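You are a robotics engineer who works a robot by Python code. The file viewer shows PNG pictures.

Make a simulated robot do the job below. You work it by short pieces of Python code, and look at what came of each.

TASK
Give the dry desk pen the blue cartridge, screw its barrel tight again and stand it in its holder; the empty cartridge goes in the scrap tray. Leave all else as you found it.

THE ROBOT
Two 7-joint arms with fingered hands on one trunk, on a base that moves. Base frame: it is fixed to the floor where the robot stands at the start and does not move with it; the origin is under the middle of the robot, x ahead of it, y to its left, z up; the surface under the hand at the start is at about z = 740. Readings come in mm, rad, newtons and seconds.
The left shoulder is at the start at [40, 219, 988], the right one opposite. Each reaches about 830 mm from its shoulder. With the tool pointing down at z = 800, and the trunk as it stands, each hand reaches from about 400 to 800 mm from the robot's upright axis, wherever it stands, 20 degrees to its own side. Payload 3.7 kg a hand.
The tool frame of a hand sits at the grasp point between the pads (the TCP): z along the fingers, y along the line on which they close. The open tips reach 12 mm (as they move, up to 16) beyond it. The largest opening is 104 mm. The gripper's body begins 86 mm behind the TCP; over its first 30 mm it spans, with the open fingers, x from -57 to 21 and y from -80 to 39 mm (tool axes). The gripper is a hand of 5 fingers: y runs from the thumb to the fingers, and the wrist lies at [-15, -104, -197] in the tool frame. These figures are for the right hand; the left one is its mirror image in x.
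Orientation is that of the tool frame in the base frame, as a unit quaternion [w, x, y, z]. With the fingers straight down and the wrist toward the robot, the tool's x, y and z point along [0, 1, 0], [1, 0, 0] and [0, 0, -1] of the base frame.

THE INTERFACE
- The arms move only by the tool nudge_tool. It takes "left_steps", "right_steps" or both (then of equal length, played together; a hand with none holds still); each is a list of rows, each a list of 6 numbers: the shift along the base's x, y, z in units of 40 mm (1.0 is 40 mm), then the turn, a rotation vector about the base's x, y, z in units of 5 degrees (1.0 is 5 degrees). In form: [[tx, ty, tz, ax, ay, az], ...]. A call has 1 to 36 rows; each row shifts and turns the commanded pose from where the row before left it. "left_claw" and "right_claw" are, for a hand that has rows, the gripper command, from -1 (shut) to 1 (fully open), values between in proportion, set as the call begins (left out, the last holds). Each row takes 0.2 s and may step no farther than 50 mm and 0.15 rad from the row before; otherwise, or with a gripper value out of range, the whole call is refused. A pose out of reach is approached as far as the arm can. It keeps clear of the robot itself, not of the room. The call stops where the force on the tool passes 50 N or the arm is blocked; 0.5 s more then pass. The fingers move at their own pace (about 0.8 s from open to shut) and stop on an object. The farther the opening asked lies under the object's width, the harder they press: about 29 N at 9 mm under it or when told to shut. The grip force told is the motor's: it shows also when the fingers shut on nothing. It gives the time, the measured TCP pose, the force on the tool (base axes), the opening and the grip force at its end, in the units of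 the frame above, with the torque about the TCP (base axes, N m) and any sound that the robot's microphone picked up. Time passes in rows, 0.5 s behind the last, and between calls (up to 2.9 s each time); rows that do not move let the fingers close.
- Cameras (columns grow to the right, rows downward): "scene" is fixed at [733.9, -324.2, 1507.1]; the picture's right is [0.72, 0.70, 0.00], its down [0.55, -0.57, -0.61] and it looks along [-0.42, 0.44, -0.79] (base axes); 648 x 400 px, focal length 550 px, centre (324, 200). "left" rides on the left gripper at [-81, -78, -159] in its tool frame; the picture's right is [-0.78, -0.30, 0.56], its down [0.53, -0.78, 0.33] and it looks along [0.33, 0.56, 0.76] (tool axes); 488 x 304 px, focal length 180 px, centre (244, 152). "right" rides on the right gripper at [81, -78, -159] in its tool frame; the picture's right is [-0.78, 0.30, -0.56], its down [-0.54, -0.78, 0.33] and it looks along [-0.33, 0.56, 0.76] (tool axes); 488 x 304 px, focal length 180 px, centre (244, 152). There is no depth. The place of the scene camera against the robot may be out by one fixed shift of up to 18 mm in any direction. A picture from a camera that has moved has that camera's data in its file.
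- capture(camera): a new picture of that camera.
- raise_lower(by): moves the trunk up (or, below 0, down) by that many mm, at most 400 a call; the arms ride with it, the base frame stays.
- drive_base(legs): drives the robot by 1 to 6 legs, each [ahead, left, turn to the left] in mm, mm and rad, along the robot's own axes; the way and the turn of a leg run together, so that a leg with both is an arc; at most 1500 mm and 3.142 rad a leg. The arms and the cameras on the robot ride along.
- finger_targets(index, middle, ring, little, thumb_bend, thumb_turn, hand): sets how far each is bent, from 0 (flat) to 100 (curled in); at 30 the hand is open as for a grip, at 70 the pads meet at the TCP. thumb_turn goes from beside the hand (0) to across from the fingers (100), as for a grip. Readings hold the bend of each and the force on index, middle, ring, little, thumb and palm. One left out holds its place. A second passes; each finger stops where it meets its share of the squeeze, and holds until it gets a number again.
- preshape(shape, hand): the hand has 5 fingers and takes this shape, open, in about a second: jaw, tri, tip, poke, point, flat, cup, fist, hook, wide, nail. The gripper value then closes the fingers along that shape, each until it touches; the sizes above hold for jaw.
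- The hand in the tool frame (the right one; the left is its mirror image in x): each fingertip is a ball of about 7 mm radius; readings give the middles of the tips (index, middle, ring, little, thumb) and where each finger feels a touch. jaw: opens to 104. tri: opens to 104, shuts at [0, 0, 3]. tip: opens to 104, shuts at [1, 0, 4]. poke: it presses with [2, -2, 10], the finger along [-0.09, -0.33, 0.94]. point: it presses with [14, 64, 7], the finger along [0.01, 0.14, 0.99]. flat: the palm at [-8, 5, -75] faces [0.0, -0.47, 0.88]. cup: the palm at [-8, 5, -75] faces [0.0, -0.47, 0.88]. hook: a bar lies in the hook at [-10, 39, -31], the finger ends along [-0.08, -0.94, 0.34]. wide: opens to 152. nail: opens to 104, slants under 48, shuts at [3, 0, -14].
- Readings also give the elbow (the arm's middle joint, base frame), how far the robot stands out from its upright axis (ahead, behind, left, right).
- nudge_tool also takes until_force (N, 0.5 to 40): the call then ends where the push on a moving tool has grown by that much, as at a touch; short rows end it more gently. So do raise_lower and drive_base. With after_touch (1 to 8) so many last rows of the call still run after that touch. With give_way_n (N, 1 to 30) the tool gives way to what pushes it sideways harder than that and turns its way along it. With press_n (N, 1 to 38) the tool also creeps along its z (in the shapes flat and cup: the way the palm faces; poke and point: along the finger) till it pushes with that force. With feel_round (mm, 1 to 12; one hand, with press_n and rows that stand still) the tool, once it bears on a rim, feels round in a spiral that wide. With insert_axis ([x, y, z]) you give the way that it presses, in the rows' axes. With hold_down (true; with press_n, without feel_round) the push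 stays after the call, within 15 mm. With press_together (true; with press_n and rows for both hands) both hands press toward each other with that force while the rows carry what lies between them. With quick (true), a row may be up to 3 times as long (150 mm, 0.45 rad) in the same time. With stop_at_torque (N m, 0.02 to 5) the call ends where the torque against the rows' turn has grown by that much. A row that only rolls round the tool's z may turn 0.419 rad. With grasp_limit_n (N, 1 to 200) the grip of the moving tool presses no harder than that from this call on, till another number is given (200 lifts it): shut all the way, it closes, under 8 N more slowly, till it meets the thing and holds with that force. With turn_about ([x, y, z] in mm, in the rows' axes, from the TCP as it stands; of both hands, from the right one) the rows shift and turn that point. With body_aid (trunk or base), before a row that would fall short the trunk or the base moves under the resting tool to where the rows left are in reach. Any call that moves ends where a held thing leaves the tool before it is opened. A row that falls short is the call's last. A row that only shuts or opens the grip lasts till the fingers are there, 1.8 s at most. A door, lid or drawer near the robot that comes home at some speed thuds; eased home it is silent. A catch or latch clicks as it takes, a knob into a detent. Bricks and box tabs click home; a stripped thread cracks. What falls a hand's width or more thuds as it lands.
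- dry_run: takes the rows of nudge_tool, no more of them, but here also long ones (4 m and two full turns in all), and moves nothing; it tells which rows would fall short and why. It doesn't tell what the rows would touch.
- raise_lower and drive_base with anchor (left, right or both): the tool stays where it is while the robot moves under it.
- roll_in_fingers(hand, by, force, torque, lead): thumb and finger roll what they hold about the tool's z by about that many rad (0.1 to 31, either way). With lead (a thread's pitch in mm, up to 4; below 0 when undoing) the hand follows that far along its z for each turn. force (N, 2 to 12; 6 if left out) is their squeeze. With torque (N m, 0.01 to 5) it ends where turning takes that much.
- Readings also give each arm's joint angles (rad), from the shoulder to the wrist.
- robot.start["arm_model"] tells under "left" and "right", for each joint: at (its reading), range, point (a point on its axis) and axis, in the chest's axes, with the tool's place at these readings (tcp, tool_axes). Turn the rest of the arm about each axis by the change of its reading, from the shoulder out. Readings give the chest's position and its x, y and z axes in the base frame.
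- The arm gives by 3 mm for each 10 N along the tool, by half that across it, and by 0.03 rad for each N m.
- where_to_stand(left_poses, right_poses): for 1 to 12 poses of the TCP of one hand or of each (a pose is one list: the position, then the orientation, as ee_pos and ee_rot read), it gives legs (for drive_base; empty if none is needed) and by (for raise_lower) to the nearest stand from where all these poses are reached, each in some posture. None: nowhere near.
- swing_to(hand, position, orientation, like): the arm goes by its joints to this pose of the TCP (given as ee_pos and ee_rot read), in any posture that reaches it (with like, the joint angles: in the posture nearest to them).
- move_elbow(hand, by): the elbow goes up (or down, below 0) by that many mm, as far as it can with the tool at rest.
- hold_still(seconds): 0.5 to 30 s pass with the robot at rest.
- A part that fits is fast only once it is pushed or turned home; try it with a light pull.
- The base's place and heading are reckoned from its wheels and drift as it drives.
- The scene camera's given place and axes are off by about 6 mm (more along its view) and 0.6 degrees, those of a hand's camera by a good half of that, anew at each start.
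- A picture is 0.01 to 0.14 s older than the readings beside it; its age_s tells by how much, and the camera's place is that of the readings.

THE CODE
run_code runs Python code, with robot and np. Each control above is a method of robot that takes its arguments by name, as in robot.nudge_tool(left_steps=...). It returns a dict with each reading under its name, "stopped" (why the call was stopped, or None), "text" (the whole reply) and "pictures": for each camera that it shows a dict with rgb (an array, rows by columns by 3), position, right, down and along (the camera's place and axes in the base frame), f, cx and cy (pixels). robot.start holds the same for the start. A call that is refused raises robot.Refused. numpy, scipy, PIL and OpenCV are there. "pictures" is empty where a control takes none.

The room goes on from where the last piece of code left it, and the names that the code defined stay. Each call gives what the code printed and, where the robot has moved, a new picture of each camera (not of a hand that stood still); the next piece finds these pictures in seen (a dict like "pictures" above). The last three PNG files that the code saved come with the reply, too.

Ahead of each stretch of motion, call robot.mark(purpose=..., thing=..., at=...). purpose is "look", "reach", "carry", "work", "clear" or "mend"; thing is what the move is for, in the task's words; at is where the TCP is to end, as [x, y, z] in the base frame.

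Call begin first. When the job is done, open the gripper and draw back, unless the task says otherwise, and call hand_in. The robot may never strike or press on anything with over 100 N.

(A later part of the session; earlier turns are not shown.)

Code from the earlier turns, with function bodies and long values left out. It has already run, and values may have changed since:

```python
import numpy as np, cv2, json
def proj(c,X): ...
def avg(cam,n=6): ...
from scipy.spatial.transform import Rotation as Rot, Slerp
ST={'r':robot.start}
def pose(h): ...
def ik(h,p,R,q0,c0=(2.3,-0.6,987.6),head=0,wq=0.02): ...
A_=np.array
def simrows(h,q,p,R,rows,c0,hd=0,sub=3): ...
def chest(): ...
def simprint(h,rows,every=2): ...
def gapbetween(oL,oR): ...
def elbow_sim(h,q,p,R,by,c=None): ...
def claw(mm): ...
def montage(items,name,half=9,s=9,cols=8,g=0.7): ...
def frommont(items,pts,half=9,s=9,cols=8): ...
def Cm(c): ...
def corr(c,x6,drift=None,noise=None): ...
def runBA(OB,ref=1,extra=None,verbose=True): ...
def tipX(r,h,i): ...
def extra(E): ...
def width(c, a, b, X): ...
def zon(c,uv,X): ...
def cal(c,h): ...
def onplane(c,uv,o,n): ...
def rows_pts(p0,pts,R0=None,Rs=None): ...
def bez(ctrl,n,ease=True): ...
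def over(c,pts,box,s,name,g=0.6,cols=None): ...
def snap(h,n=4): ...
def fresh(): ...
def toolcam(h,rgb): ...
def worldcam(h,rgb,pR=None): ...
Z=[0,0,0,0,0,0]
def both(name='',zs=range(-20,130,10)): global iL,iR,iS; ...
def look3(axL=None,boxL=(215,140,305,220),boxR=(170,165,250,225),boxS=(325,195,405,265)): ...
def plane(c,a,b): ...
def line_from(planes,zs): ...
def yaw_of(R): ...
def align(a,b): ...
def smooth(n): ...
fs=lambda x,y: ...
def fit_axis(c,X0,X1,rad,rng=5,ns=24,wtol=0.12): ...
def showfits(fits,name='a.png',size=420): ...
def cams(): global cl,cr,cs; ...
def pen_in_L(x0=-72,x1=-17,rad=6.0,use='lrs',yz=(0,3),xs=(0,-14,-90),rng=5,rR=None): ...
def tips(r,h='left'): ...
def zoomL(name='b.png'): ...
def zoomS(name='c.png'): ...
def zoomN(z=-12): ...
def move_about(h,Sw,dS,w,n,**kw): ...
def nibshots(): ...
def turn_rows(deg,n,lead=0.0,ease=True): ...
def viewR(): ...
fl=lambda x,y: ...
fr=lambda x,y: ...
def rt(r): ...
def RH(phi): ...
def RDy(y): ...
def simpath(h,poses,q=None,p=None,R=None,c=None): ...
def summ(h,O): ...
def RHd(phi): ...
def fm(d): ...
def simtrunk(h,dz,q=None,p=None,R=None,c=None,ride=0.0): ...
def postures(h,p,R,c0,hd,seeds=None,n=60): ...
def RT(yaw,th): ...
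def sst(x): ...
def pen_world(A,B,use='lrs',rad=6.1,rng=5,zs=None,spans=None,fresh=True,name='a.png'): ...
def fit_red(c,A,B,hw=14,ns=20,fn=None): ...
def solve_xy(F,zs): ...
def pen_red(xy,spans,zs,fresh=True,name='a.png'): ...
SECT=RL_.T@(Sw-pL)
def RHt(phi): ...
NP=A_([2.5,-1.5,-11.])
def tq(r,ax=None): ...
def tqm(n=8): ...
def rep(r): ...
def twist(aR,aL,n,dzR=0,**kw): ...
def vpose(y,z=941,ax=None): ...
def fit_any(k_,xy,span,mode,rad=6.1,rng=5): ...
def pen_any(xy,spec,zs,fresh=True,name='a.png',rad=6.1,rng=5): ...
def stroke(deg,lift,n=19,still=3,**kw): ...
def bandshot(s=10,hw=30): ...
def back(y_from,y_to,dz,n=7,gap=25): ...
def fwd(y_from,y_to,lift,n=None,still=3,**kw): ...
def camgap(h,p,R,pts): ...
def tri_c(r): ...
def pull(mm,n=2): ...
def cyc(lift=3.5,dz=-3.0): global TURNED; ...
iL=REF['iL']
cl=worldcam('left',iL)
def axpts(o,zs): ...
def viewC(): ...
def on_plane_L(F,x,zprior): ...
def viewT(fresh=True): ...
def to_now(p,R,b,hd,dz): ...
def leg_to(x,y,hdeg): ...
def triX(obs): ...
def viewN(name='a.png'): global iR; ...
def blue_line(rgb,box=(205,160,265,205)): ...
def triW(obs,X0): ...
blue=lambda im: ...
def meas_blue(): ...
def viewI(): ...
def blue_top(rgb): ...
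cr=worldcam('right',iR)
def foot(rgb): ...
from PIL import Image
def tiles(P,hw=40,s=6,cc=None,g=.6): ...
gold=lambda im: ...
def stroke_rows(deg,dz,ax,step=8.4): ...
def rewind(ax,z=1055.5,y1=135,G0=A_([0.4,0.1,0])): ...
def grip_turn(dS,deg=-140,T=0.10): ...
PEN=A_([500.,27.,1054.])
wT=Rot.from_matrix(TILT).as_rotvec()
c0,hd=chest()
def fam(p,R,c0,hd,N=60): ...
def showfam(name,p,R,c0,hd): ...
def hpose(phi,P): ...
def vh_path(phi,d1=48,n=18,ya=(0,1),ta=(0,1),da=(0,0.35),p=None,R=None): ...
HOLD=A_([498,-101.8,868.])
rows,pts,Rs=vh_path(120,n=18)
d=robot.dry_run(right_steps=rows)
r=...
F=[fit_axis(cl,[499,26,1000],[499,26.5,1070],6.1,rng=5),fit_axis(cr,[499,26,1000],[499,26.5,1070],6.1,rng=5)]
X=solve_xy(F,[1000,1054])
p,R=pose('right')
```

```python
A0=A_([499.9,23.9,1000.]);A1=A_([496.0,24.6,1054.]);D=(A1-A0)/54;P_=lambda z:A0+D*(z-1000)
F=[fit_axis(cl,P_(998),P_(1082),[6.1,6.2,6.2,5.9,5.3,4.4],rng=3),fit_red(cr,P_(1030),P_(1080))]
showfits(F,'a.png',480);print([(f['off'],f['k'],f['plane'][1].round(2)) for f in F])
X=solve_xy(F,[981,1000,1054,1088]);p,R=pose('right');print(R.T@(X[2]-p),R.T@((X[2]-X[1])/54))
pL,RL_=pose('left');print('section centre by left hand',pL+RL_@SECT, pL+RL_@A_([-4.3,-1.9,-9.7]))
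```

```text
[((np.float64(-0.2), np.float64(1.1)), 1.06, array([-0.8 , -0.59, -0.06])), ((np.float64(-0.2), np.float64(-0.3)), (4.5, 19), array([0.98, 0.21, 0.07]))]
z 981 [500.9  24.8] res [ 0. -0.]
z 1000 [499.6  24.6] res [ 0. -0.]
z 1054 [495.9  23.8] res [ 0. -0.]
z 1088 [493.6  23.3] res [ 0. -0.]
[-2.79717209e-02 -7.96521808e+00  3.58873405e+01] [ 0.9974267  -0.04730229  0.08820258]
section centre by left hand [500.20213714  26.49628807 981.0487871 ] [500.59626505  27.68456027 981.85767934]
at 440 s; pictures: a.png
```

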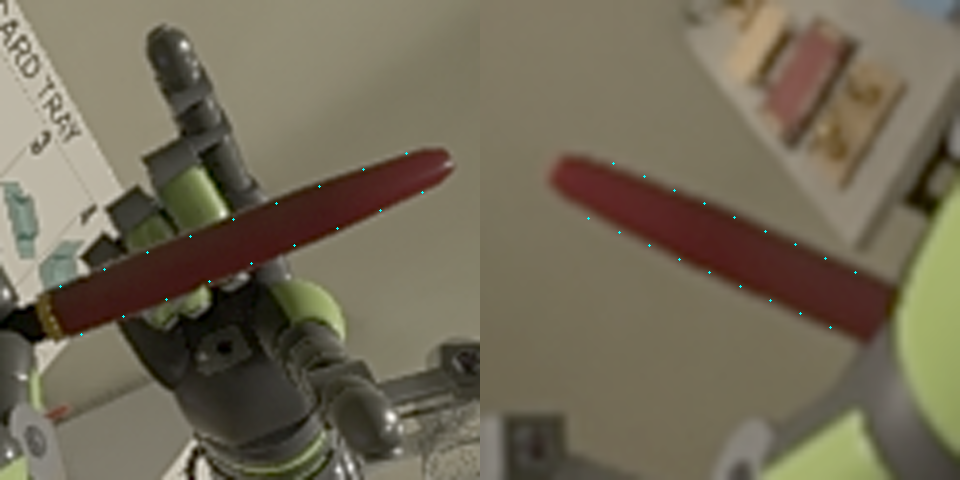

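```python
PD=A_([-3.7,-0.6,54.]);PD/=np.linalg.norm(PD);PG=A_([495.7,24.8,1053.])
Ral=Rot.from_rotvec(np.cross([0,0,1.],PD)).as_matrix()
p,R=pose('right');Rg=Ral@RHt(120);pg=PG-Rg@NP
pts=bez([p,pg-Rg[:,2]*28,pg],6);ss=np.minimum(1,np.arange(1,7)/4);w=Rot.from_matrix(Rg@R.T).as_rotvec();Rs=[Rot.from_rotvec(w*k).as_matrix()@R for k in ss]
rows=rows_pts(p,pts,R,Rs);print(np.round(rows,2))
o=simprint('right',rows,5)
pL,RL_=pose('left');oL=simrows('left',ST['r']['left_joint angles'],pL,RL_,[Z]*len(rows),*chest());print(gapbetween(oL,o))
robot.mark(purpose='reach',thing='barrel, for the final tightening',at=[float(x) for x in pg])
r=robot.nudge_tool(right_steps=rows,right_claw=claw(36),until_force=3);rep(r)
cams();p,R=pose('right');print(p,pg.round(1))
F=[fit_axis(cl,P_(998),P_(1040),[6.1,6.2,6.2],rng=3),fit_red(cr,P_(1062),P_(1084))]
showfits(F,'a.png',480);print([(f['off'],f['k'],f['plane'][1].round(2)) for f in F])
X=solve_xy(F,[1053]);print(R.T@(X[0]-p))
```

```text
[[-0.1   0.1  -0.01  0.04 -0.19 -0.02]
 [-0.14  0.16 -0.01  0.04 -0.19 -0.02]
 [-0.15  0.19 -0.01  0.04 -0.19 -0.02]
 [-0.14  0.2   0.    0.04 -0.19 -0.02]
 [-0.12  0.18  0.01  0.    0.    0.  ]
 [-0.07  0.13  0.01  0.    0.    0.  ]]
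0 [5.170e+02 1.000e+00 1.051e+03] [-0.17  0.66  0.33  1.75  2.22 -0.98  0.18] m 0.64 e 0.0 elb [ 261. -341.  983.] wr [ 526. -220. 1021.] cl 71 low 943
5 [ 492.   35. 1051.] [-0.17  0.6   0.27  1.85  2.15 -0.89  0.17] m 0.66 e 0.0 elb [ 251. -331.  972.] wr [ 502. -186. 1018.] cl 109 low 935
[24, 20, 15, 12, 8, 5]
t 443.4 None Tax [0.012, -0.012] FL [0.2, 0.1, -0.2] FR [0.3, -0.1, 0.2] {}
   l [[-3.7, 7.4, -12.0], [-2.9, -11.5, -14.6]] [[-3.6, 3.0, -8.6], [-5.4, -6.5, -10.5]] [12.0, 10.5] 1.6
   r [[2.0, 24.1, -14.2], [0.9, -25.0, -14.4]] None [0.0, 0.0] 34.6
[ 491.2   35.2 1052.2] [ 491.6   35.2 1051.1]
[((np.float64(-1.0), np.float64(-0.4)), 1.12, array([-0.8 , -0.6 , -0.06])), ((np.float64(0.3), np.float64(0.0)), (4.7, 19), array([0.99, 0.06, 0.09]))]
z 1053 [496.6  24.2] res [ 0. -0.]
[  1.48137288  -0.79179876 -12.10633264]
at 443 s; pictures: scene, right, a.png
```

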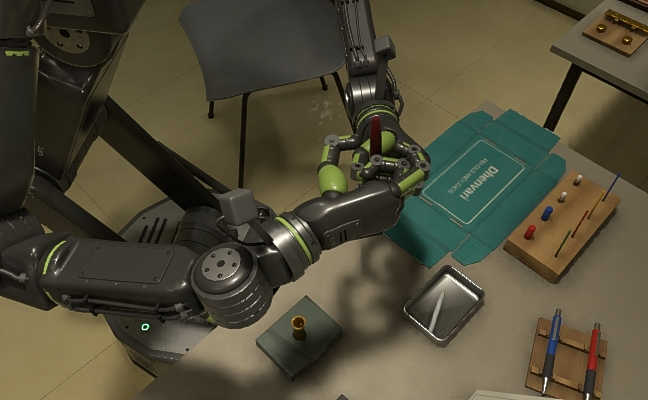

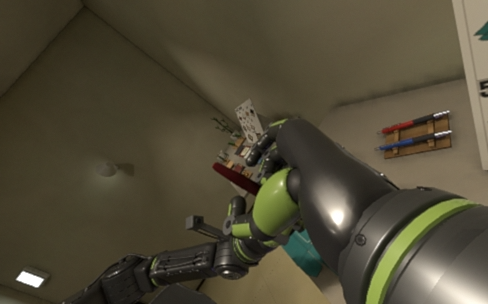

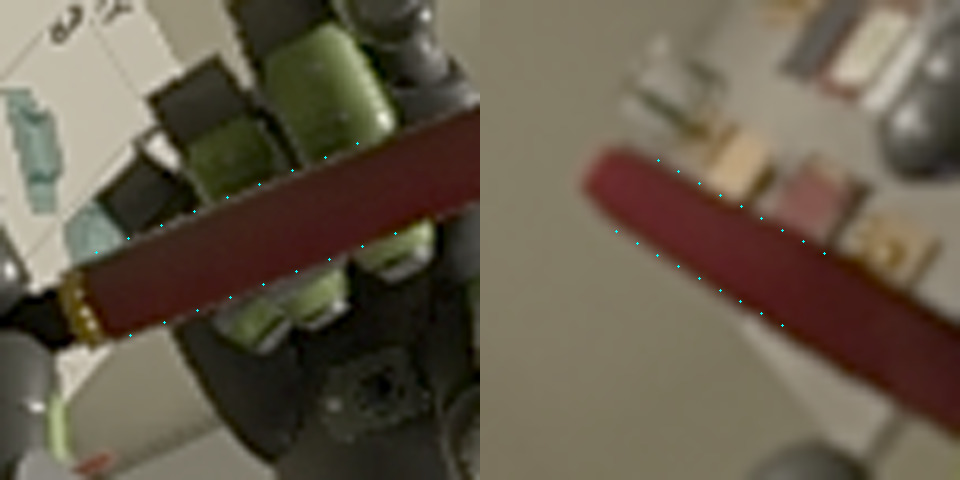

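```python
robot.mark(purpose='work',thing='tighten the barrel',at=[float(x) for x in pg])
r=robot.nudge_tool(right_steps=[Z,Z,Z],right_claw=-1,grasp_limit_n=25);rep(r);print(r['left_finger_force'],r['right_finger_force'],r.get('left_mean force'),r.get('right_mean force'))
cams();Image.fromarray(tiles([498,25,1020],hw=60,s=4,g=.55)).save('a.png')
```

```text
t 445.7 None Tax [-0.013, 0.014] FL [-0.2, -0.4, -0.2] FR [0.7, 0.0, 0.2] {}
   l [[-3.7, 7.4, -12.0], [-2.9, -11.5, -14.6]] [[-2.2, 3.6, -9.4], [-5.4, -6.6, -9.4]] [11.1, 10.4] 1.6
   r [[3.7, 8.3, -12.8], [1.9, -13.8, -15.1]] [[-0.8, 4.2, -8.6], [-0.1, -7.9, -8.8]] [20.4, 20.7] 4.3
11.4 24.8 [-0.4, -0.17, -0.05] [0.02, -0.09, -0.03]
at 446 s; pictures: scene, right, a.png
```

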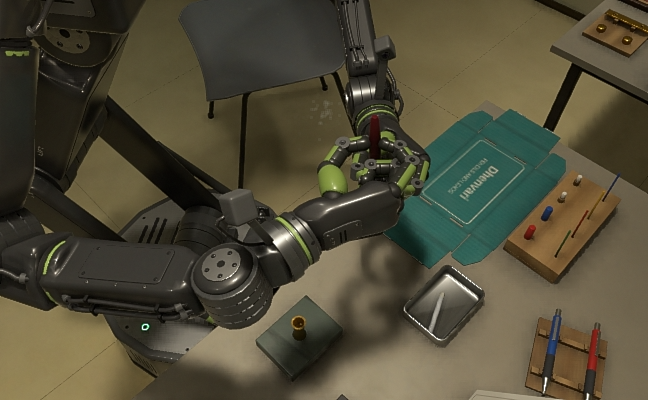

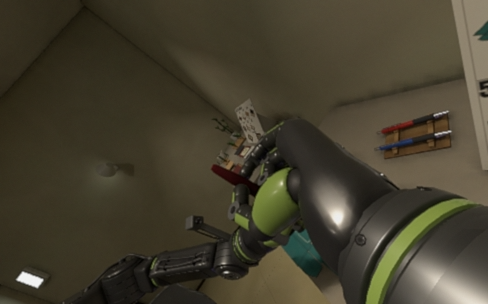

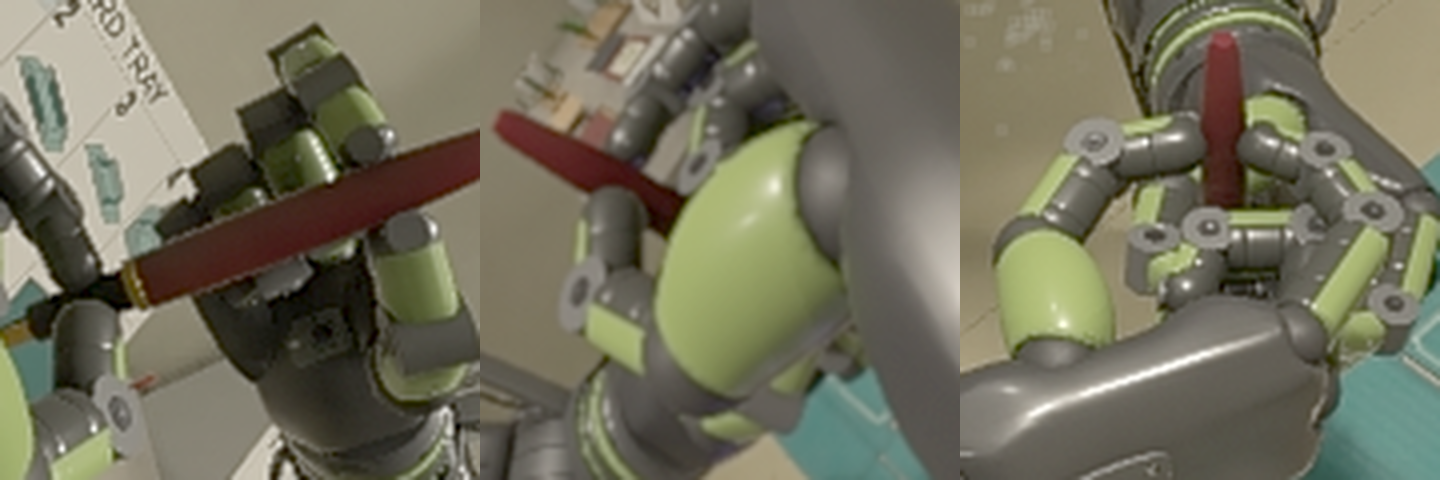

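```python
r=robot.nudge_tool(left_steps=[Z,Z],left_claw=-1,grasp_limit_n=26);rep(r);print(r['left_finger_force'],r['right_finger_force'],r.get('left_mean force'),r.get('right_mean force'))
```

```text
t 446.3 None Tax [0.032, -0.032] FL [0.2, 0.1, 0.7] FR [0.7, -0.4, 0.2] {}
   l [[-3.7, 7.4, -12.0], [-2.9, -11.5, -14.6]] [[-2.1, 3.2, -9.1], [-5.5, -7.3, -9.1]] [11.2, 10.4] 1.6
   r [[3.7, 8.3, -12.8], [1.9, -13.8, -15.1]] [[-0.1, 3.9, -7.7], [-0.6, -7.6, -9.4]] [20.6, 20.9] 4.3
12.4 25.0 [0.16, 0.07, 0.65] [-0.02, -0.13, 0.09]
at 446 s; pictures: scene
```

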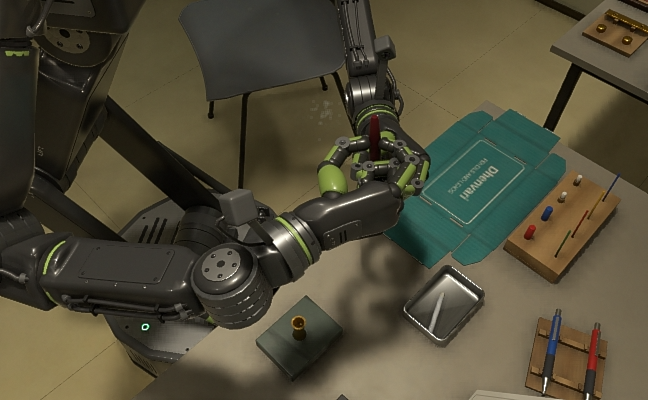

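```python
pL,RL_=pose('left');dz_=RL_[:,2]*1.0/40
robot.mark(purpose='work',thing='hold the pen section for tightening',at=[float(x) for x in pL+RL_[:,2]])
r=robot.nudge_tool(left_steps=[Z,list(dz_)+[0,0,0]],left_claw=claw(15));rep(r)
r=robot.nudge_tool(left_steps=[Z,Z,Z],left_claw=-1,grasp_limit_n=26);rep(r);print(r['left_finger_force'],r['right_finger_force'],r.get('left_mean force'),r.get('right_mean force'))
cams();Image.fromarray(tiles([499,25,1000],hw=40,s=6,g=.55)).save('a.png')
```

```text
t 447.8 None Tax [-0.028, -0.033] FL [0.1, 0.3, 0.4] FR [0.4, -0.1, -0.1] {}
   l [[-2.6, 15.2, -13.5], [-2.7, -15.0, -15.3]] None [0.1, 0.0] 14.9
   r [[3.7, 8.3, -12.8], [1.9, -13.8, -15.1]] [[-0.4, 4.4, -7.8], [-0.1, -7.4, -8.9]] [20.8, 21.1] 4.2
t 449.1 None Tax [0.005, -0.001] FL [0.6, 0.0, 0.4] FR [-0.3, -0.7, 0.4] {}
   l [[-3.0, 8.8, -13.2], [-1.6, -12.6, -15.3]] [[0.6, 3.3, -8.1], [-2.7, -7.4, -9.5]] [8.0, 7.8] 4.7
   r [[3.7, 8.3, -12.8], [2.7, -14.0, -13.8]] [[1.2, 4.5, -8.2], [0.5, -7.2, -8.8]] [20.7, 21.0] 4.2
11.5 25.4 [-0.21, 0.2, 0.13] [-0.12, 0.05, 0.23]
at 449 s; pictures: scene, left, a.png
```

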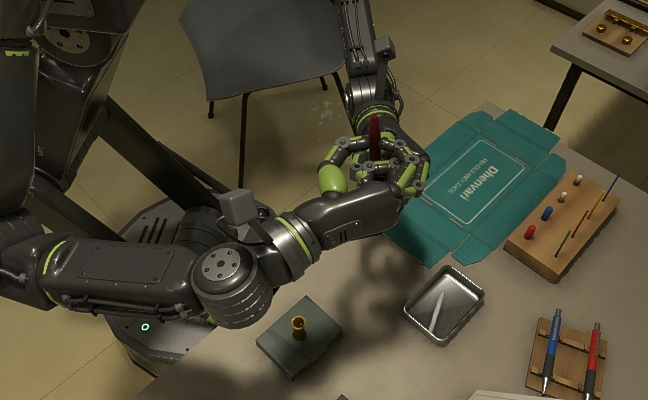

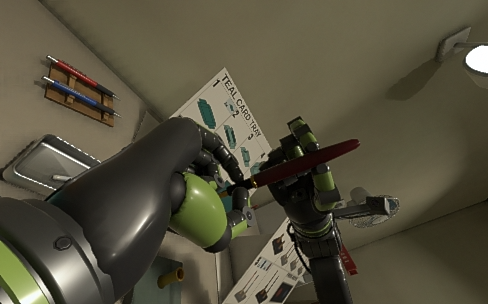

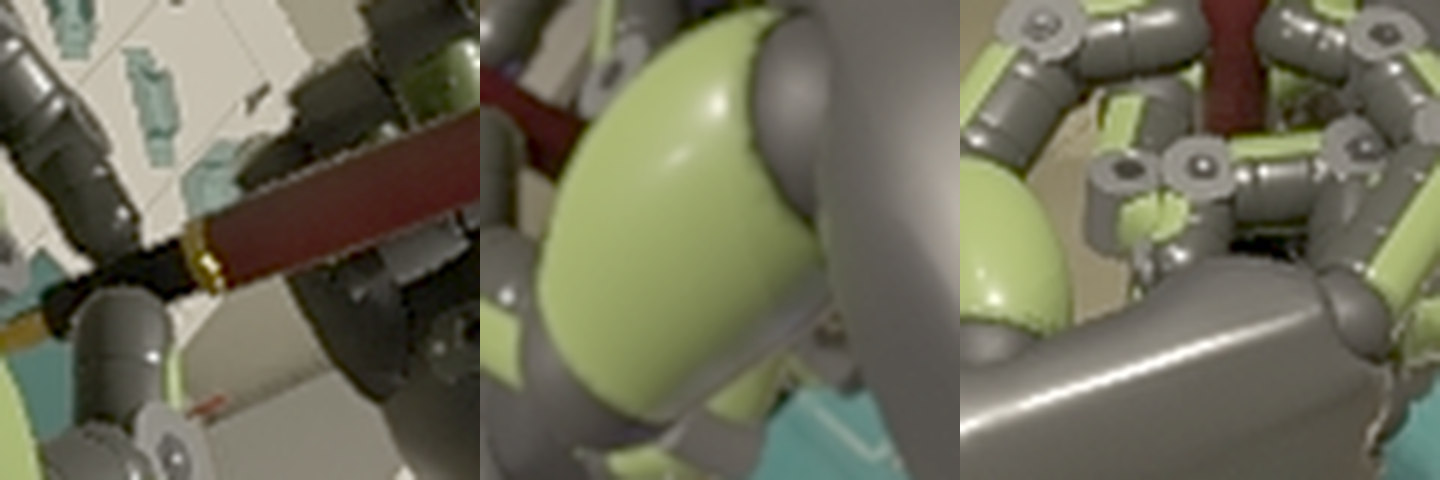

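```python
r=robot.hold_still(seconds=1.0);rep(r);print(r['left_finger_force'],r['left_bend'],r['right_bend'],r['left_finger forces'],r['left_fingertips'],r['left_touch'])
print([k for k in r]);
```

```text
t 450.1 None Tax [0.007, -0.0] FL [-0.2, -0.4, 2.0] FR [1.5, -0.3, -0.3] {}
   l [[-3.7, 8.6, -11.7], [-1.2, -10.7, -15.5]] [[0.0, 3.8, -7.0], [1.8, -5.9, -7.8]] [16.5, 17.0] 2.0
   r [[4.5, 7.3, -12.6], [2.1, -14.4, -14.6]] [[0.4, 4.1, -8.1], [-0.5, -7.6, -9.6]] [21.4, 21.1] 4.1
19.7 [75.0, 98.0, 100.0, 100.0, 50.0, 100.0] [75.0, 100.0, 100.0, 100.0, 50.0, 100.0] [16.5, 0.0, 0.0, 0.1, 17.0, 0.0] [[-3.7, 8.6, -11.7], [7.9, -2.6, -54.9], [25.4, -5.4, -62.8], [36.0, -6.5, -67.5], [-1.2, -10.7, -15.5]] [[0.0, 3.8, -7.0], None, None, None, [1.8, -5.9, -7.8]]
['stopped', 'text', 'time_s', 'left_ee_pos', 'left_ee_rot', 'left_contact_force', 'left_mean force', 'left_torque', 'left_finger_gap', 'left_finger_force', 'left_shape', 'left_bend', 'left_finger forces', 'left_fingertips', 'left_touch', 'left_joint angles', 'left_elbow', 'right_ee_pos', 'right_ee_rot', 'right_contact_force', 'right_mean force', 'right_torque', 'right_finger_gap', 'right_finger_force', 'right_shape', 'right_bend', 'right_finger forces', 'right_fingertips', 'right_touch', 'right_joint angles', 'right_elbow', 'trunk travel left (down, up)', 'robot x, y, heading', 'stands out', 'chest position', 'chest axes', 'pictures']
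at 450 s; pictures: scene
```

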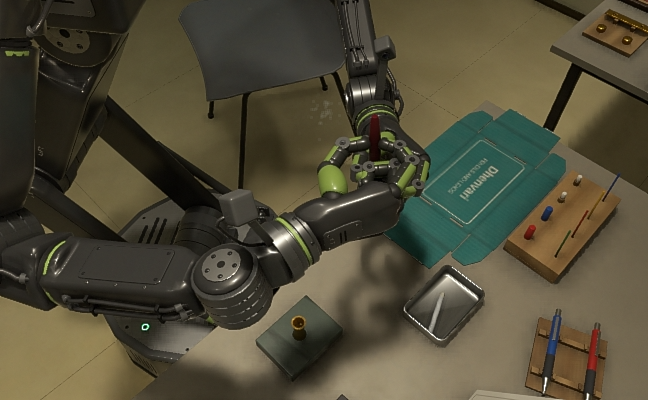

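```python
r=robot.hold_still(seconds=1.0);rep(r);print(r['left_finger_force'],r['left_mean force'],r['right_mean force'])
cams();Image.fromarray(tiles([499,25,995],hw=30,s=8,g=.5)).save('a.png')
F=[fit_axis(cl,P_(998),P_(1040),[6.1,6.2,6.2],rng=4),fit_red(cr,P_(1062),P_(1084))]
print([(f['off'],f['k'],f['plane'][1].round(2)) for f in F]);solve_xy(F,[981,1053])
p,R=pose('right');pL,RL_=pose('left');tR=A_([r['right_touch'][0],r['right_touch'][4]]).mean(0);tL=A_([r['left_touch'][0],r['left_touch'][4]]).mean(0);print(p+R@tR,pL+RL_@tL)
```

```text
t 451.1 None Tax [0.012, 0.045] FL [-0.7, -0.5, 1.8] FR [0.7, -0.1, 0.4] {}
   l [[-2.9, 7.6, -12.0], [-1.2, -10.7, -15.5]] [[0.8, 4.0, -6.9], [1.9, -6.5, -7.5]] [22.4, 22.9] 1.9
   r [[4.5, 7.3, -12.6], [2.1, -14.4, -14.6]] [[1.0, 3.9, -8.0], [0.9, -7.9, -9.2]] [21.6, 20.9] 4.1
26.2 [-0.55, 0.3, 0.94] [0.76, 0.24, -0.21]
[((np.float64(-0.1), np.float64(1.1)), 1, array([-0.8 , -0.59, -0.08])), ((np.float64(-1.0), np.float64(-2.1)), (4.7, 20), array([0.99, 0.08, 0.12]))]
z 981 [504.3  20.4] res [-0.  0.]
z 1053 [495.6  23. ] res [-0.  0.]
[ 494.05544469   26.50196363 1052.23997108] [502.09534949  24.67093761 979.19426173]
at 451 s; pictures: scene, a.png
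```

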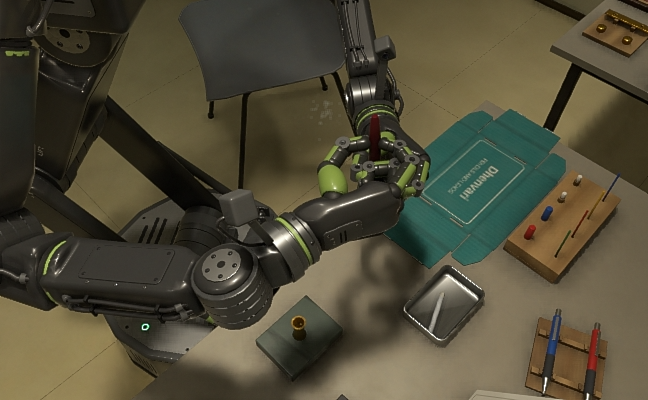

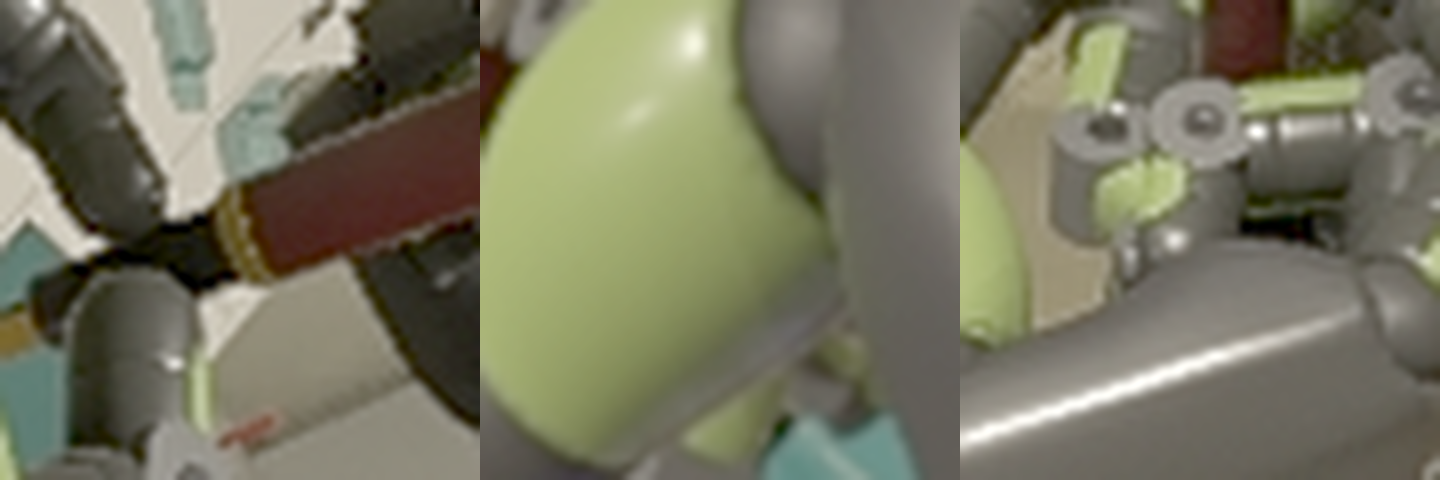

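```python
SR=A_([494.4,25.8,1052.3]);SL=A_([502.6,23.8,979.2]);PD=(SR-SL)/np.linalg.norm(SR-SL)
def tqa(r):
    return [round(float((A_(r[h+'_torque'])+np.cross((A_(r[h+'_ee_pos'])-SR)/1000,r[h+'_contact_force']))@PD),3) for h in ('left','right')]
def turn_rows(deg,n):
    p,R=pose('right');St=R.T@(SR-p);Rs=[Rot.from_rotvec(PD*np.radians(deg)*(i+1)/n).as_matrix()@R for i in range(n)]
    return rows_pts(p,[SR-Rk@St for Rk in Rs],R,Rs)
R0t=pose('right')[1];b0=bandshot(s=16,hw=15)
rows=turn_rows(-30,15)
robot.mark(purpose='work',thing='tighten the barrel',at=[497.,34.,1051.])
r=robot.nudge_tool(right_steps=rows,stop_at_torque=0.12);rep(r);print(r['text'][:300])
print('turned',np.degrees(Rot.from_matrix(pose('right')[1]@R0t.T).as_rotvec()@PD),tqa(r))
for i in range(2):
    r=robot.hold_still(seconds=0.5);ST['r']=r;print(tqa(r),r['left_mean force'],r['right_mean force'])
rep(r);Image.fromarray(np.hstack([b0,bandshot(s=16,hw=15)])).save('a.png')
```

```text
t 454.6 None Tax [-0.09, 0.062] FL [-1.0, -0.4, 0.7] FR [0.9, 0.3, 2.6] {}
   l [[-3.8, 9.1, -10.7], [-2.1, -10.0, -15.7]] [[0.1, 4.5, -7.1], [-0.5, -4.8, -9.7]] [28.2, 30.0] 3.0
   r [[2.3, 9.2, -12.6], [2.6, -13.4, -14.4]] [[0.0, 3.8, -9.3], [0.7, -8.5, -10.7]] [25.4, 22.4] 4.4
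time_s: 454.6
left_ee_pos: [503.8, 17.7, 980.1]
left_ee_rot: [0.602, 0.397, 0.495, -0.484]
left_contact_force: [-1.0, -0.4, 0.7]
left_torque: [-0.09, -0.02, -0.08]
left_finger_gap: 3.0
left_finger_force: 26.3
left_shape: nail
left_bend: [74.0, 100.0, 100.0, 100.0, 50.0, 100.0]
left_finger forces: [2
turned -29.8932277052473 [-0.076, 0.056]
[-0.067, 0.06] [-0.8, 0.13, -0.31] [0.62, -0.27, 1.88]
[-0.076, 0.085] [-0.73, 0.14, 0.04] [0.98, -0.4, 1.81]
t 455.6 None Tax [-0.085, 0.096] FL [-1.8, -0.1, -0.9] FR [0.8, -0.6, 2.1] {}
   l [[-3.8, 9.1, -10.7], [-2.1, -10.0, -15.7]] [[-0.4, 4.7, -6.9], [-1.2, -4.9, -8.5]] [28.1, 30.5] 2.9
   r [[2.3, 9.2, -12.6], [2.6, -13.4, -14.4]] [[0.6, 4.4, -9.3], [1.1, -7.9, -10.2]] [25.4, 22.4] 4.4
at 456 s; pictures: scene, right, a.png
```

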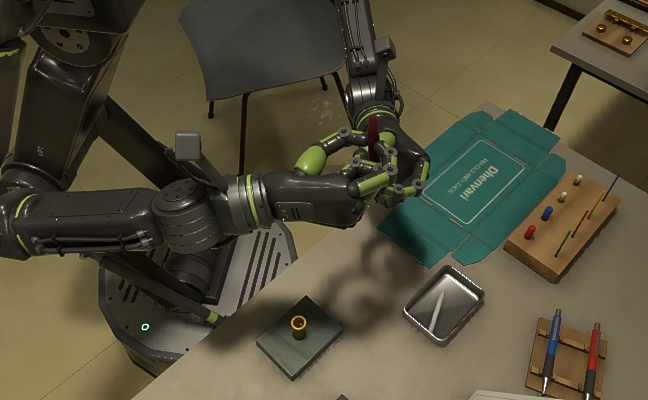

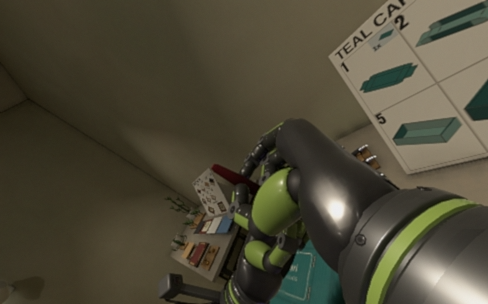

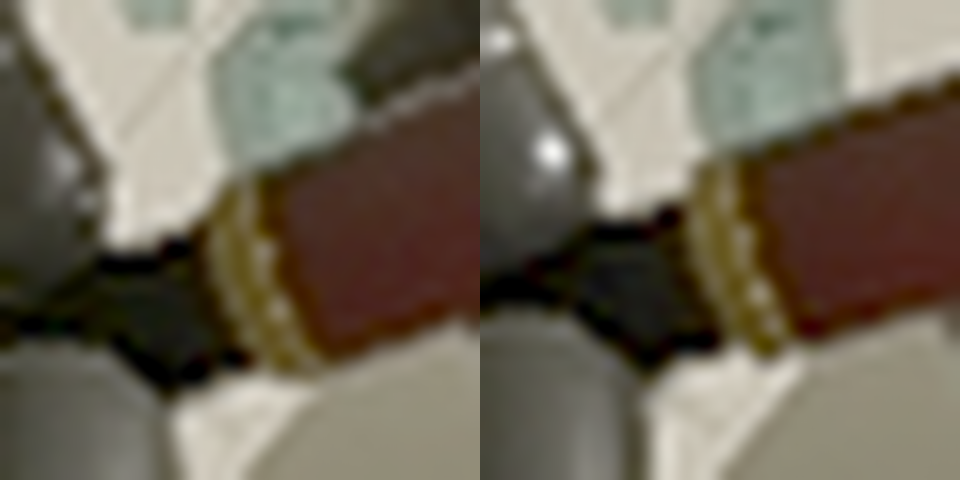

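```python
def nibL(s=12,hw=22):
    pL,RL_=pose('left');c=worldcam('left',avg('left',6)['rgb']);uv=proj(c,SL-PD*16).astype(int);im=c['rgb'][uv[1]-hw:uv[1]+hw,uv[0]-hw:uv[0]+hw]
    return cv2.resize((255*(im/255.)**.5).astype(np.uint8),None,fx=s,fy=s,interpolation=cv2.INTER_LANCZOS4),uv
uvn=proj(cl,SL-PD*16).astype(int)
def crop(im,uv=uvn,hw=22,s=12): return cv2.resize((255*(im[uv[1]-hw:uv[1]+hw,uv[0]-hw:uv[0]+hw]/255.)**.5).astype(np.uint8),None,fx=s,fy=s,interpolation=cv2.INTER_LANCZOS4)
NB=[crop(iL)];cams();NB.append(crop(iL));Image.fromarray(np.hstack(NB)).save('a.png')
def turn_rows(deg,n,h='right'):
    p,R=pose(h);St=R.T@(SR-p);Rs=[Rot.from_rotvec(PD*np.radians(deg)*(i+1)/n).as_matrix()@R for i in range(n)]
    return rows_pts(p,[SR-Rk@St for Rk in Rs],R,Rs)
r=ST['r'];p,R=pose('right');pL,RL_=pose('left');tR=A_([r['right_touch'][0],r['right_touch'][4]]).mean(0);tL=A_([r['left_touch'][0],r['left_touch'][4]]).mean(0);print(p+R@tR,pL+RL_@tL,r['right_joint angles'],r['left_joint angles'])
oL=simprint('left',turn_rows(30,6,'left'),2);oR=simprint('right',turn_rows(-15,6),2);print(gapbetween(oL,oR))
```

```text
[ 494.17716752   24.51329033 1051.98430703] [502.13862747  25.40554692 979.28983642] [-0.417, 0.431, 0.248, 2.175, 1.81, -0.271, 0.276] [0.97, -0.002, -1.733, 1.101, 0.953, 0.543, 1.798]
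0 [504.  18. 980.] [ 0.88  0.02 -1.62  1.16  1.01  0.46  1.63] m 0.42 e 0.0 elb [ 117.  321. 1024.] wr [348. 168. 926.] cl 239 low 868
2 [505.  18. 980.] [ 0.63  0.   -1.34  1.26  1.1   0.32  1.23] m 0.41 e 0.0 elb [ 77. 287. 975.] wr [325. 138. 924.] cl 244 low 885
4 [506.  19. 980.] [ 0.38 -0.1  -1.08  1.31  1.14  0.24  0.87] m 0.31 e 0.0 elb [ 40. 225. 940.] wr [308. 105. 923.] cl 249 low 884
5 [507.  19. 980.] [ 0.28 -0.16 -0.99  1.32  1.14  0.24  0.73] m 0.24 e 0.0 elb [ 27. 192. 933.] wr [301.  87. 923.] cl 251 low 884
0 [ 496.   34. 1052.] [-0.43  0.43  0.22  2.18  1.76 -0.2   0.3 ] m 0.33 e 0.0 elb [ 160. -335.  959.] wr [ 388. -156. 1005.] cl 197 low 947
2 [ 497.   34. 1052.] [-0.47  0.59  0.07  2.22  1.71  0.12  0.39] m 0.3 e 0.0 elb [ 185. -370.  986.] wr [ 373. -146. 1003.] cl 213 low 945
4 [ 498.   34. 1053.] [-0.47  0.63 -0.01  2.24  1.83  0.29  0.23] m 0.27 e 0.0 elb [ 192. -375.  991.] wr [ 359. -134. 1001.] cl 229 low 943
5 [ 498.   34. 1053.] [-0.47  0.62 -0.04  2.26  1.86  0.35  0.17] m 0.26 e 0.0 elb [ 190. -372.  988.] wr [ 352. -128. 1000.] cl 237 low 942
[5, 5, 5, 5, 6, 6]
at 456 s; pictures: a.png
```

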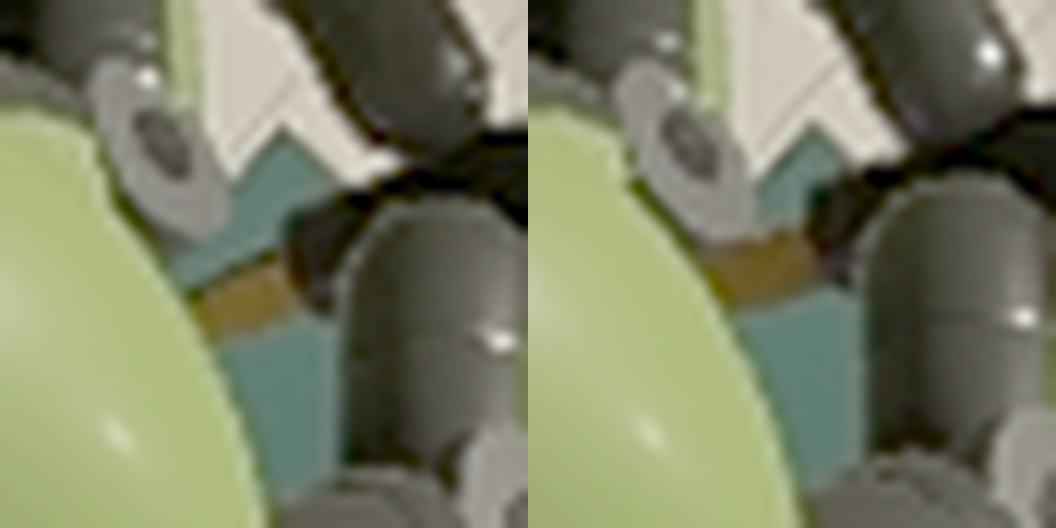

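```python
SR=A_([494.2,25.0,1052.1]);SL=A_([502.2,25.0,979.3]);PD=(SR-SL)/np.linalg.norm(SR-SL)
RL0=pose('left')[1]
robot.mark(purpose='work',thing='tighten the barrel',at=[506.,19.,980.])
r=robot.nudge_tool(left_steps=turn_rows(20,10,'left'),stop_at_torque=0.07);rep(r)
print('turned',np.degrees(Rot.from_matrix(pose('left')[1]@RL0.T).as_rotvec()@PD),tqa(r))
for i in range(2):
    r=robot.hold_still(seconds=0.5);ST['r']=r;print(tqa(r),r['left_mean force'],r['right_mean force'])
rep(r);cams();NB.append(crop(iL));Image.fromarray(np.hstack(NB[-2:]+[cv2.resize(bandshot(s=16,hw=15),(528,528))])).save('a.png')
```

```text
t 458.1 stopped in row 8 (left hand): the torque grew by the amount asked; the commanded pose is now the measured one Tax [-0.121, 0.123] FL [-1.5, -0.1, 0.9] FR [0.8, 0.1, 1.6] {}
   l [[-3.8, 9.1, -10.7], [-1.8, -11.0, -14.7]] [[0.7, 3.5, -6.1], [-1.4, -6.2, -7.0]] [26.0, 34.6] 3.2
   r [[4.2, 8.3, -12.7], [2.6, -13.4, -14.4]] [[2.8, 4.4, -10.7], [1.8, -8.5, -11.9]] [26.9, 22.7] 4.6
turned 13.018762016804041 [-0.108, 0.119]
[-0.094, 0.113] [-1.27, 0.02, 0.2] [0.93, 0.28, 1.8]
[-0.121, 0.062] [-0.92, -0.28, -0.14] [0.72, 0.04, 1.64]
t 459.1 None Tax [-0.127, 0.066] FL [-1.0, 0.0, -0.6] FR [0.6, -0.1, 2.2] {}
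   l [[-3.8, 9.1, -10.7], [-1.8, -11.0, -14.7]] [[0.3, 4.4, -6.7], [-2.1, -5.9, -8.6]] [26.1, 34.5] 3.2
   r [[4.2, 8.3, -12.7], [2.6, -13.4, -14.4]] [[2.6, 4.2, -11.0], [2.6, -8.3, -11.3]] [27.0, 23.1] 4.6
at 459 s; pictures: scene, left, a.png
```

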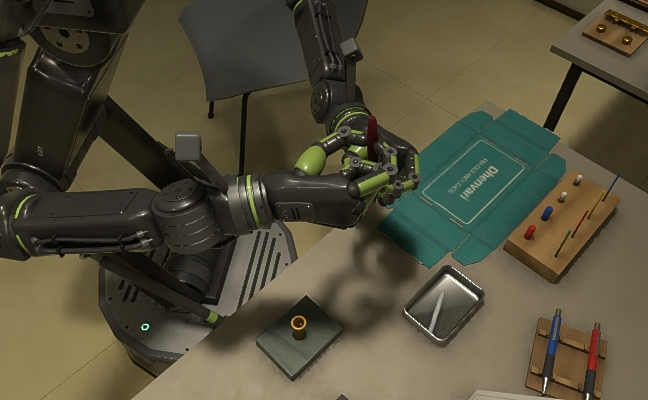

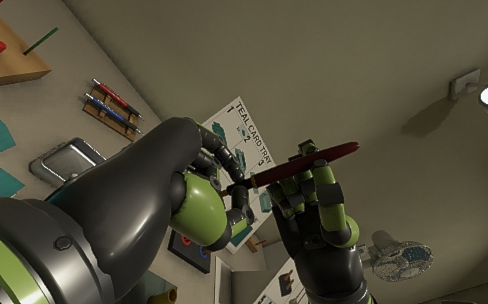

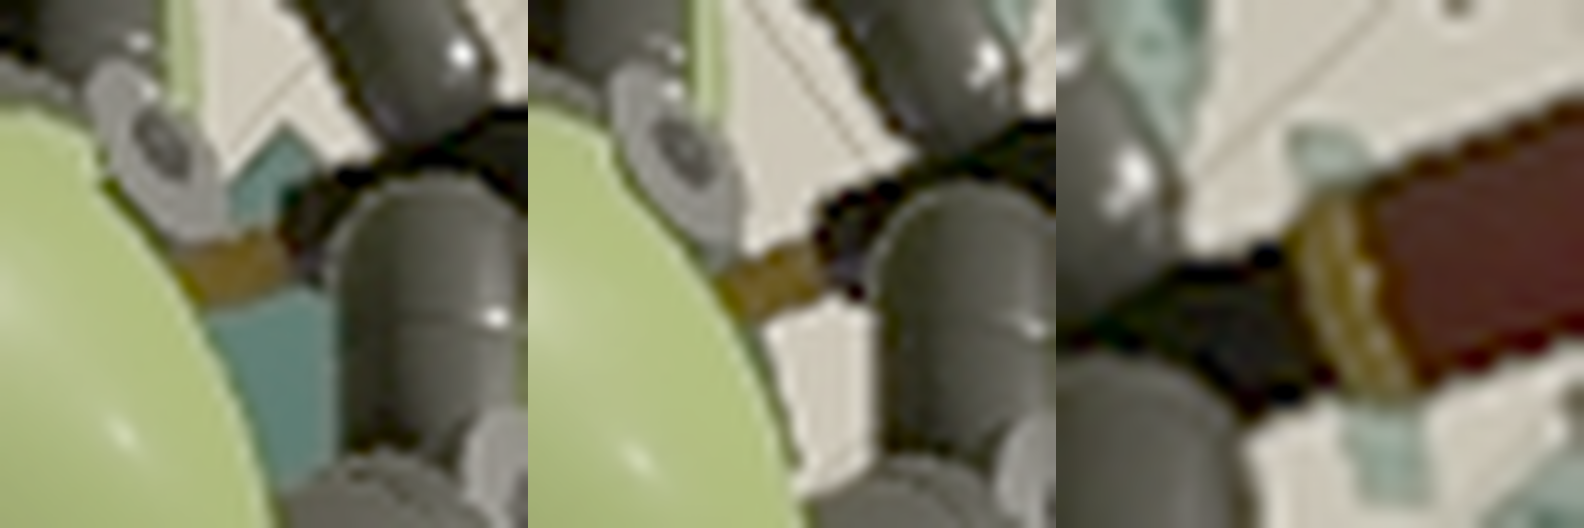

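```python
RL0=pose('left')[1]
r=robot.nudge_tool(left_steps=turn_rows(12,8,'left'),stop_at_torque=0.06);rep(r)
print('turned',np.degrees(Rot.from_matrix(pose('left')[1]@RL0.T).as_rotvec()@PD),tqa(r))
TT=[tqa(r)]
for i in range(2):
    r=robot.hold_still(seconds=0.5);ST['r']=r;TT.append(tqa(r));print(TT[-1],r['left_mean force'],r['right_mean force'])
print(np.abs(TT).mean());rep(r);cams();NB.append(crop(iL));Image.fromarray(np.hstack(NB[-2:]+[cv2.resize(bandshot(s=16,hw=15),(528,528))])).save('a.png')
```

```text
t 461.2 stopped in row 5 (left hand): the torque grew by the amount asked; the commanded pose is now the measured one Tax [-0.112, 0.1] FL [-1.7, -0.1, 0.3] FR [1.3, 0.0, 2.0] {}
   l [[-4.3, 8.1, -11.5], [-3.2, -10.6, -14.8]] [[0.0, 4.1, -6.5], [-3.4, -7.5, -7.3]] [26.2, 34.2] 2.7
   r [[4.2, 8.3, -12.7], [2.8, -12.7, -14.8]] [[2.2, 4.2, -12.2], [3.3, -8.8, -12.0]] [26.4, 23.7] 5.3
turned 5.9016658539558735 [-0.108, 0.097]
[-0.139, 0.12] [-0.86, 0.05, 0.08] [1.33, -0.41, 2.03]
[-0.141, 0.117] [-0.85, 0.5, 0.26] [1.14, -0.83, 1.62]
0.12033333333333333
t 462.2 None Tax [-0.143, 0.123] FL [-0.8, 0.6, 1.0] FR [1.4, -0.6, 1.1] {}
   l [[-2.7, 8.1, -12.4], [-3.2, -10.6, -14.8]] [[1.2, 4.2, -5.4], [-3.1, -6.7, -7.2]] [27.1, 36.3] 2.8
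   r [[4.2, 8.3, -12.7], [2.8, -12.6, -15.1]] [[3.1, 3.2, -12.3], [2.3, -8.0, -13.3]] [26.7, 23.7] 5.3
at 462 s; pictures: scene, left, a.png
```

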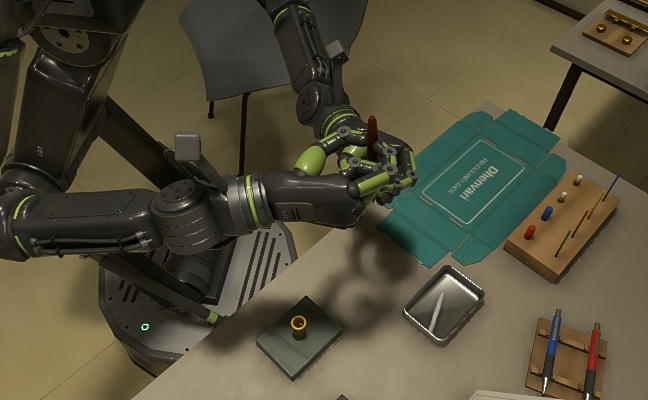

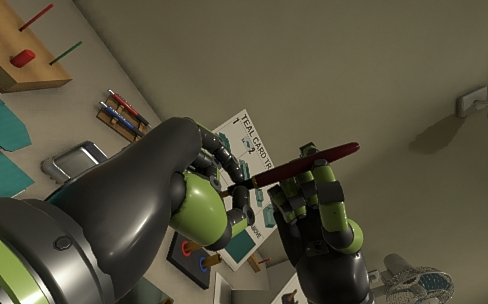

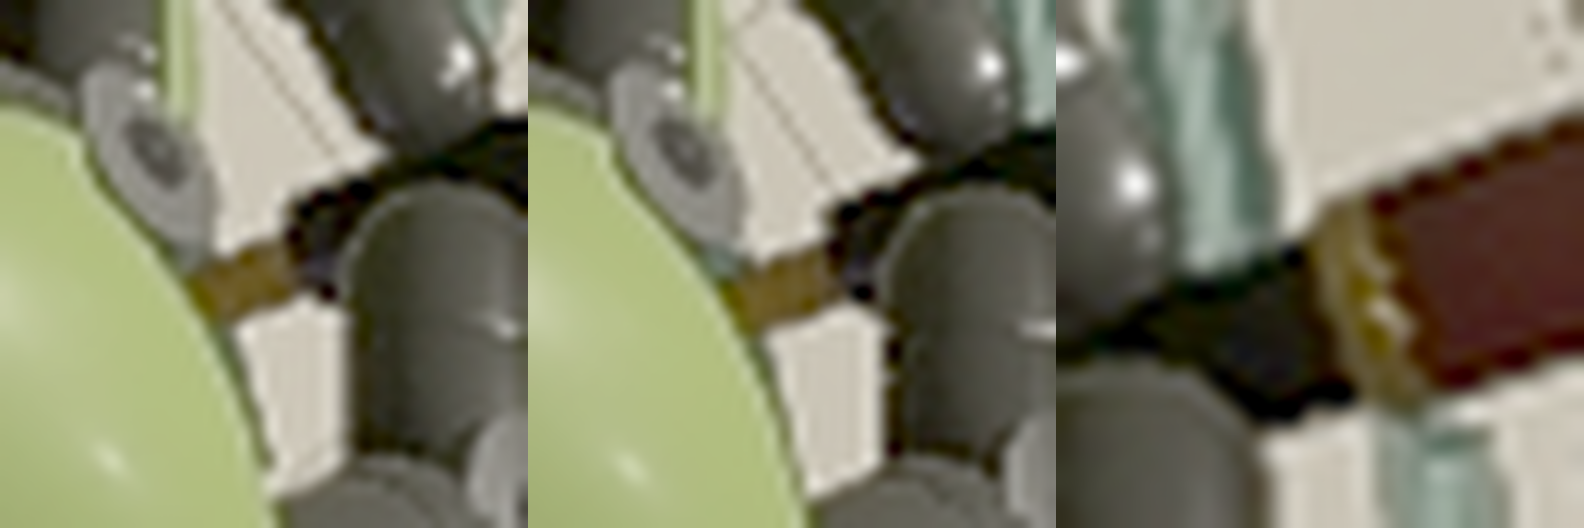

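```python
from matplotlib.path import Path as MP
```

```text
Traceback (most recent call last):
  File "code187", line 1, in <module>
    from matplotlib.path import Path as MP
ModuleNotFoundError: No module named 'matplotlib'
at 462 s; pictures: none, as the robot has not moved
```

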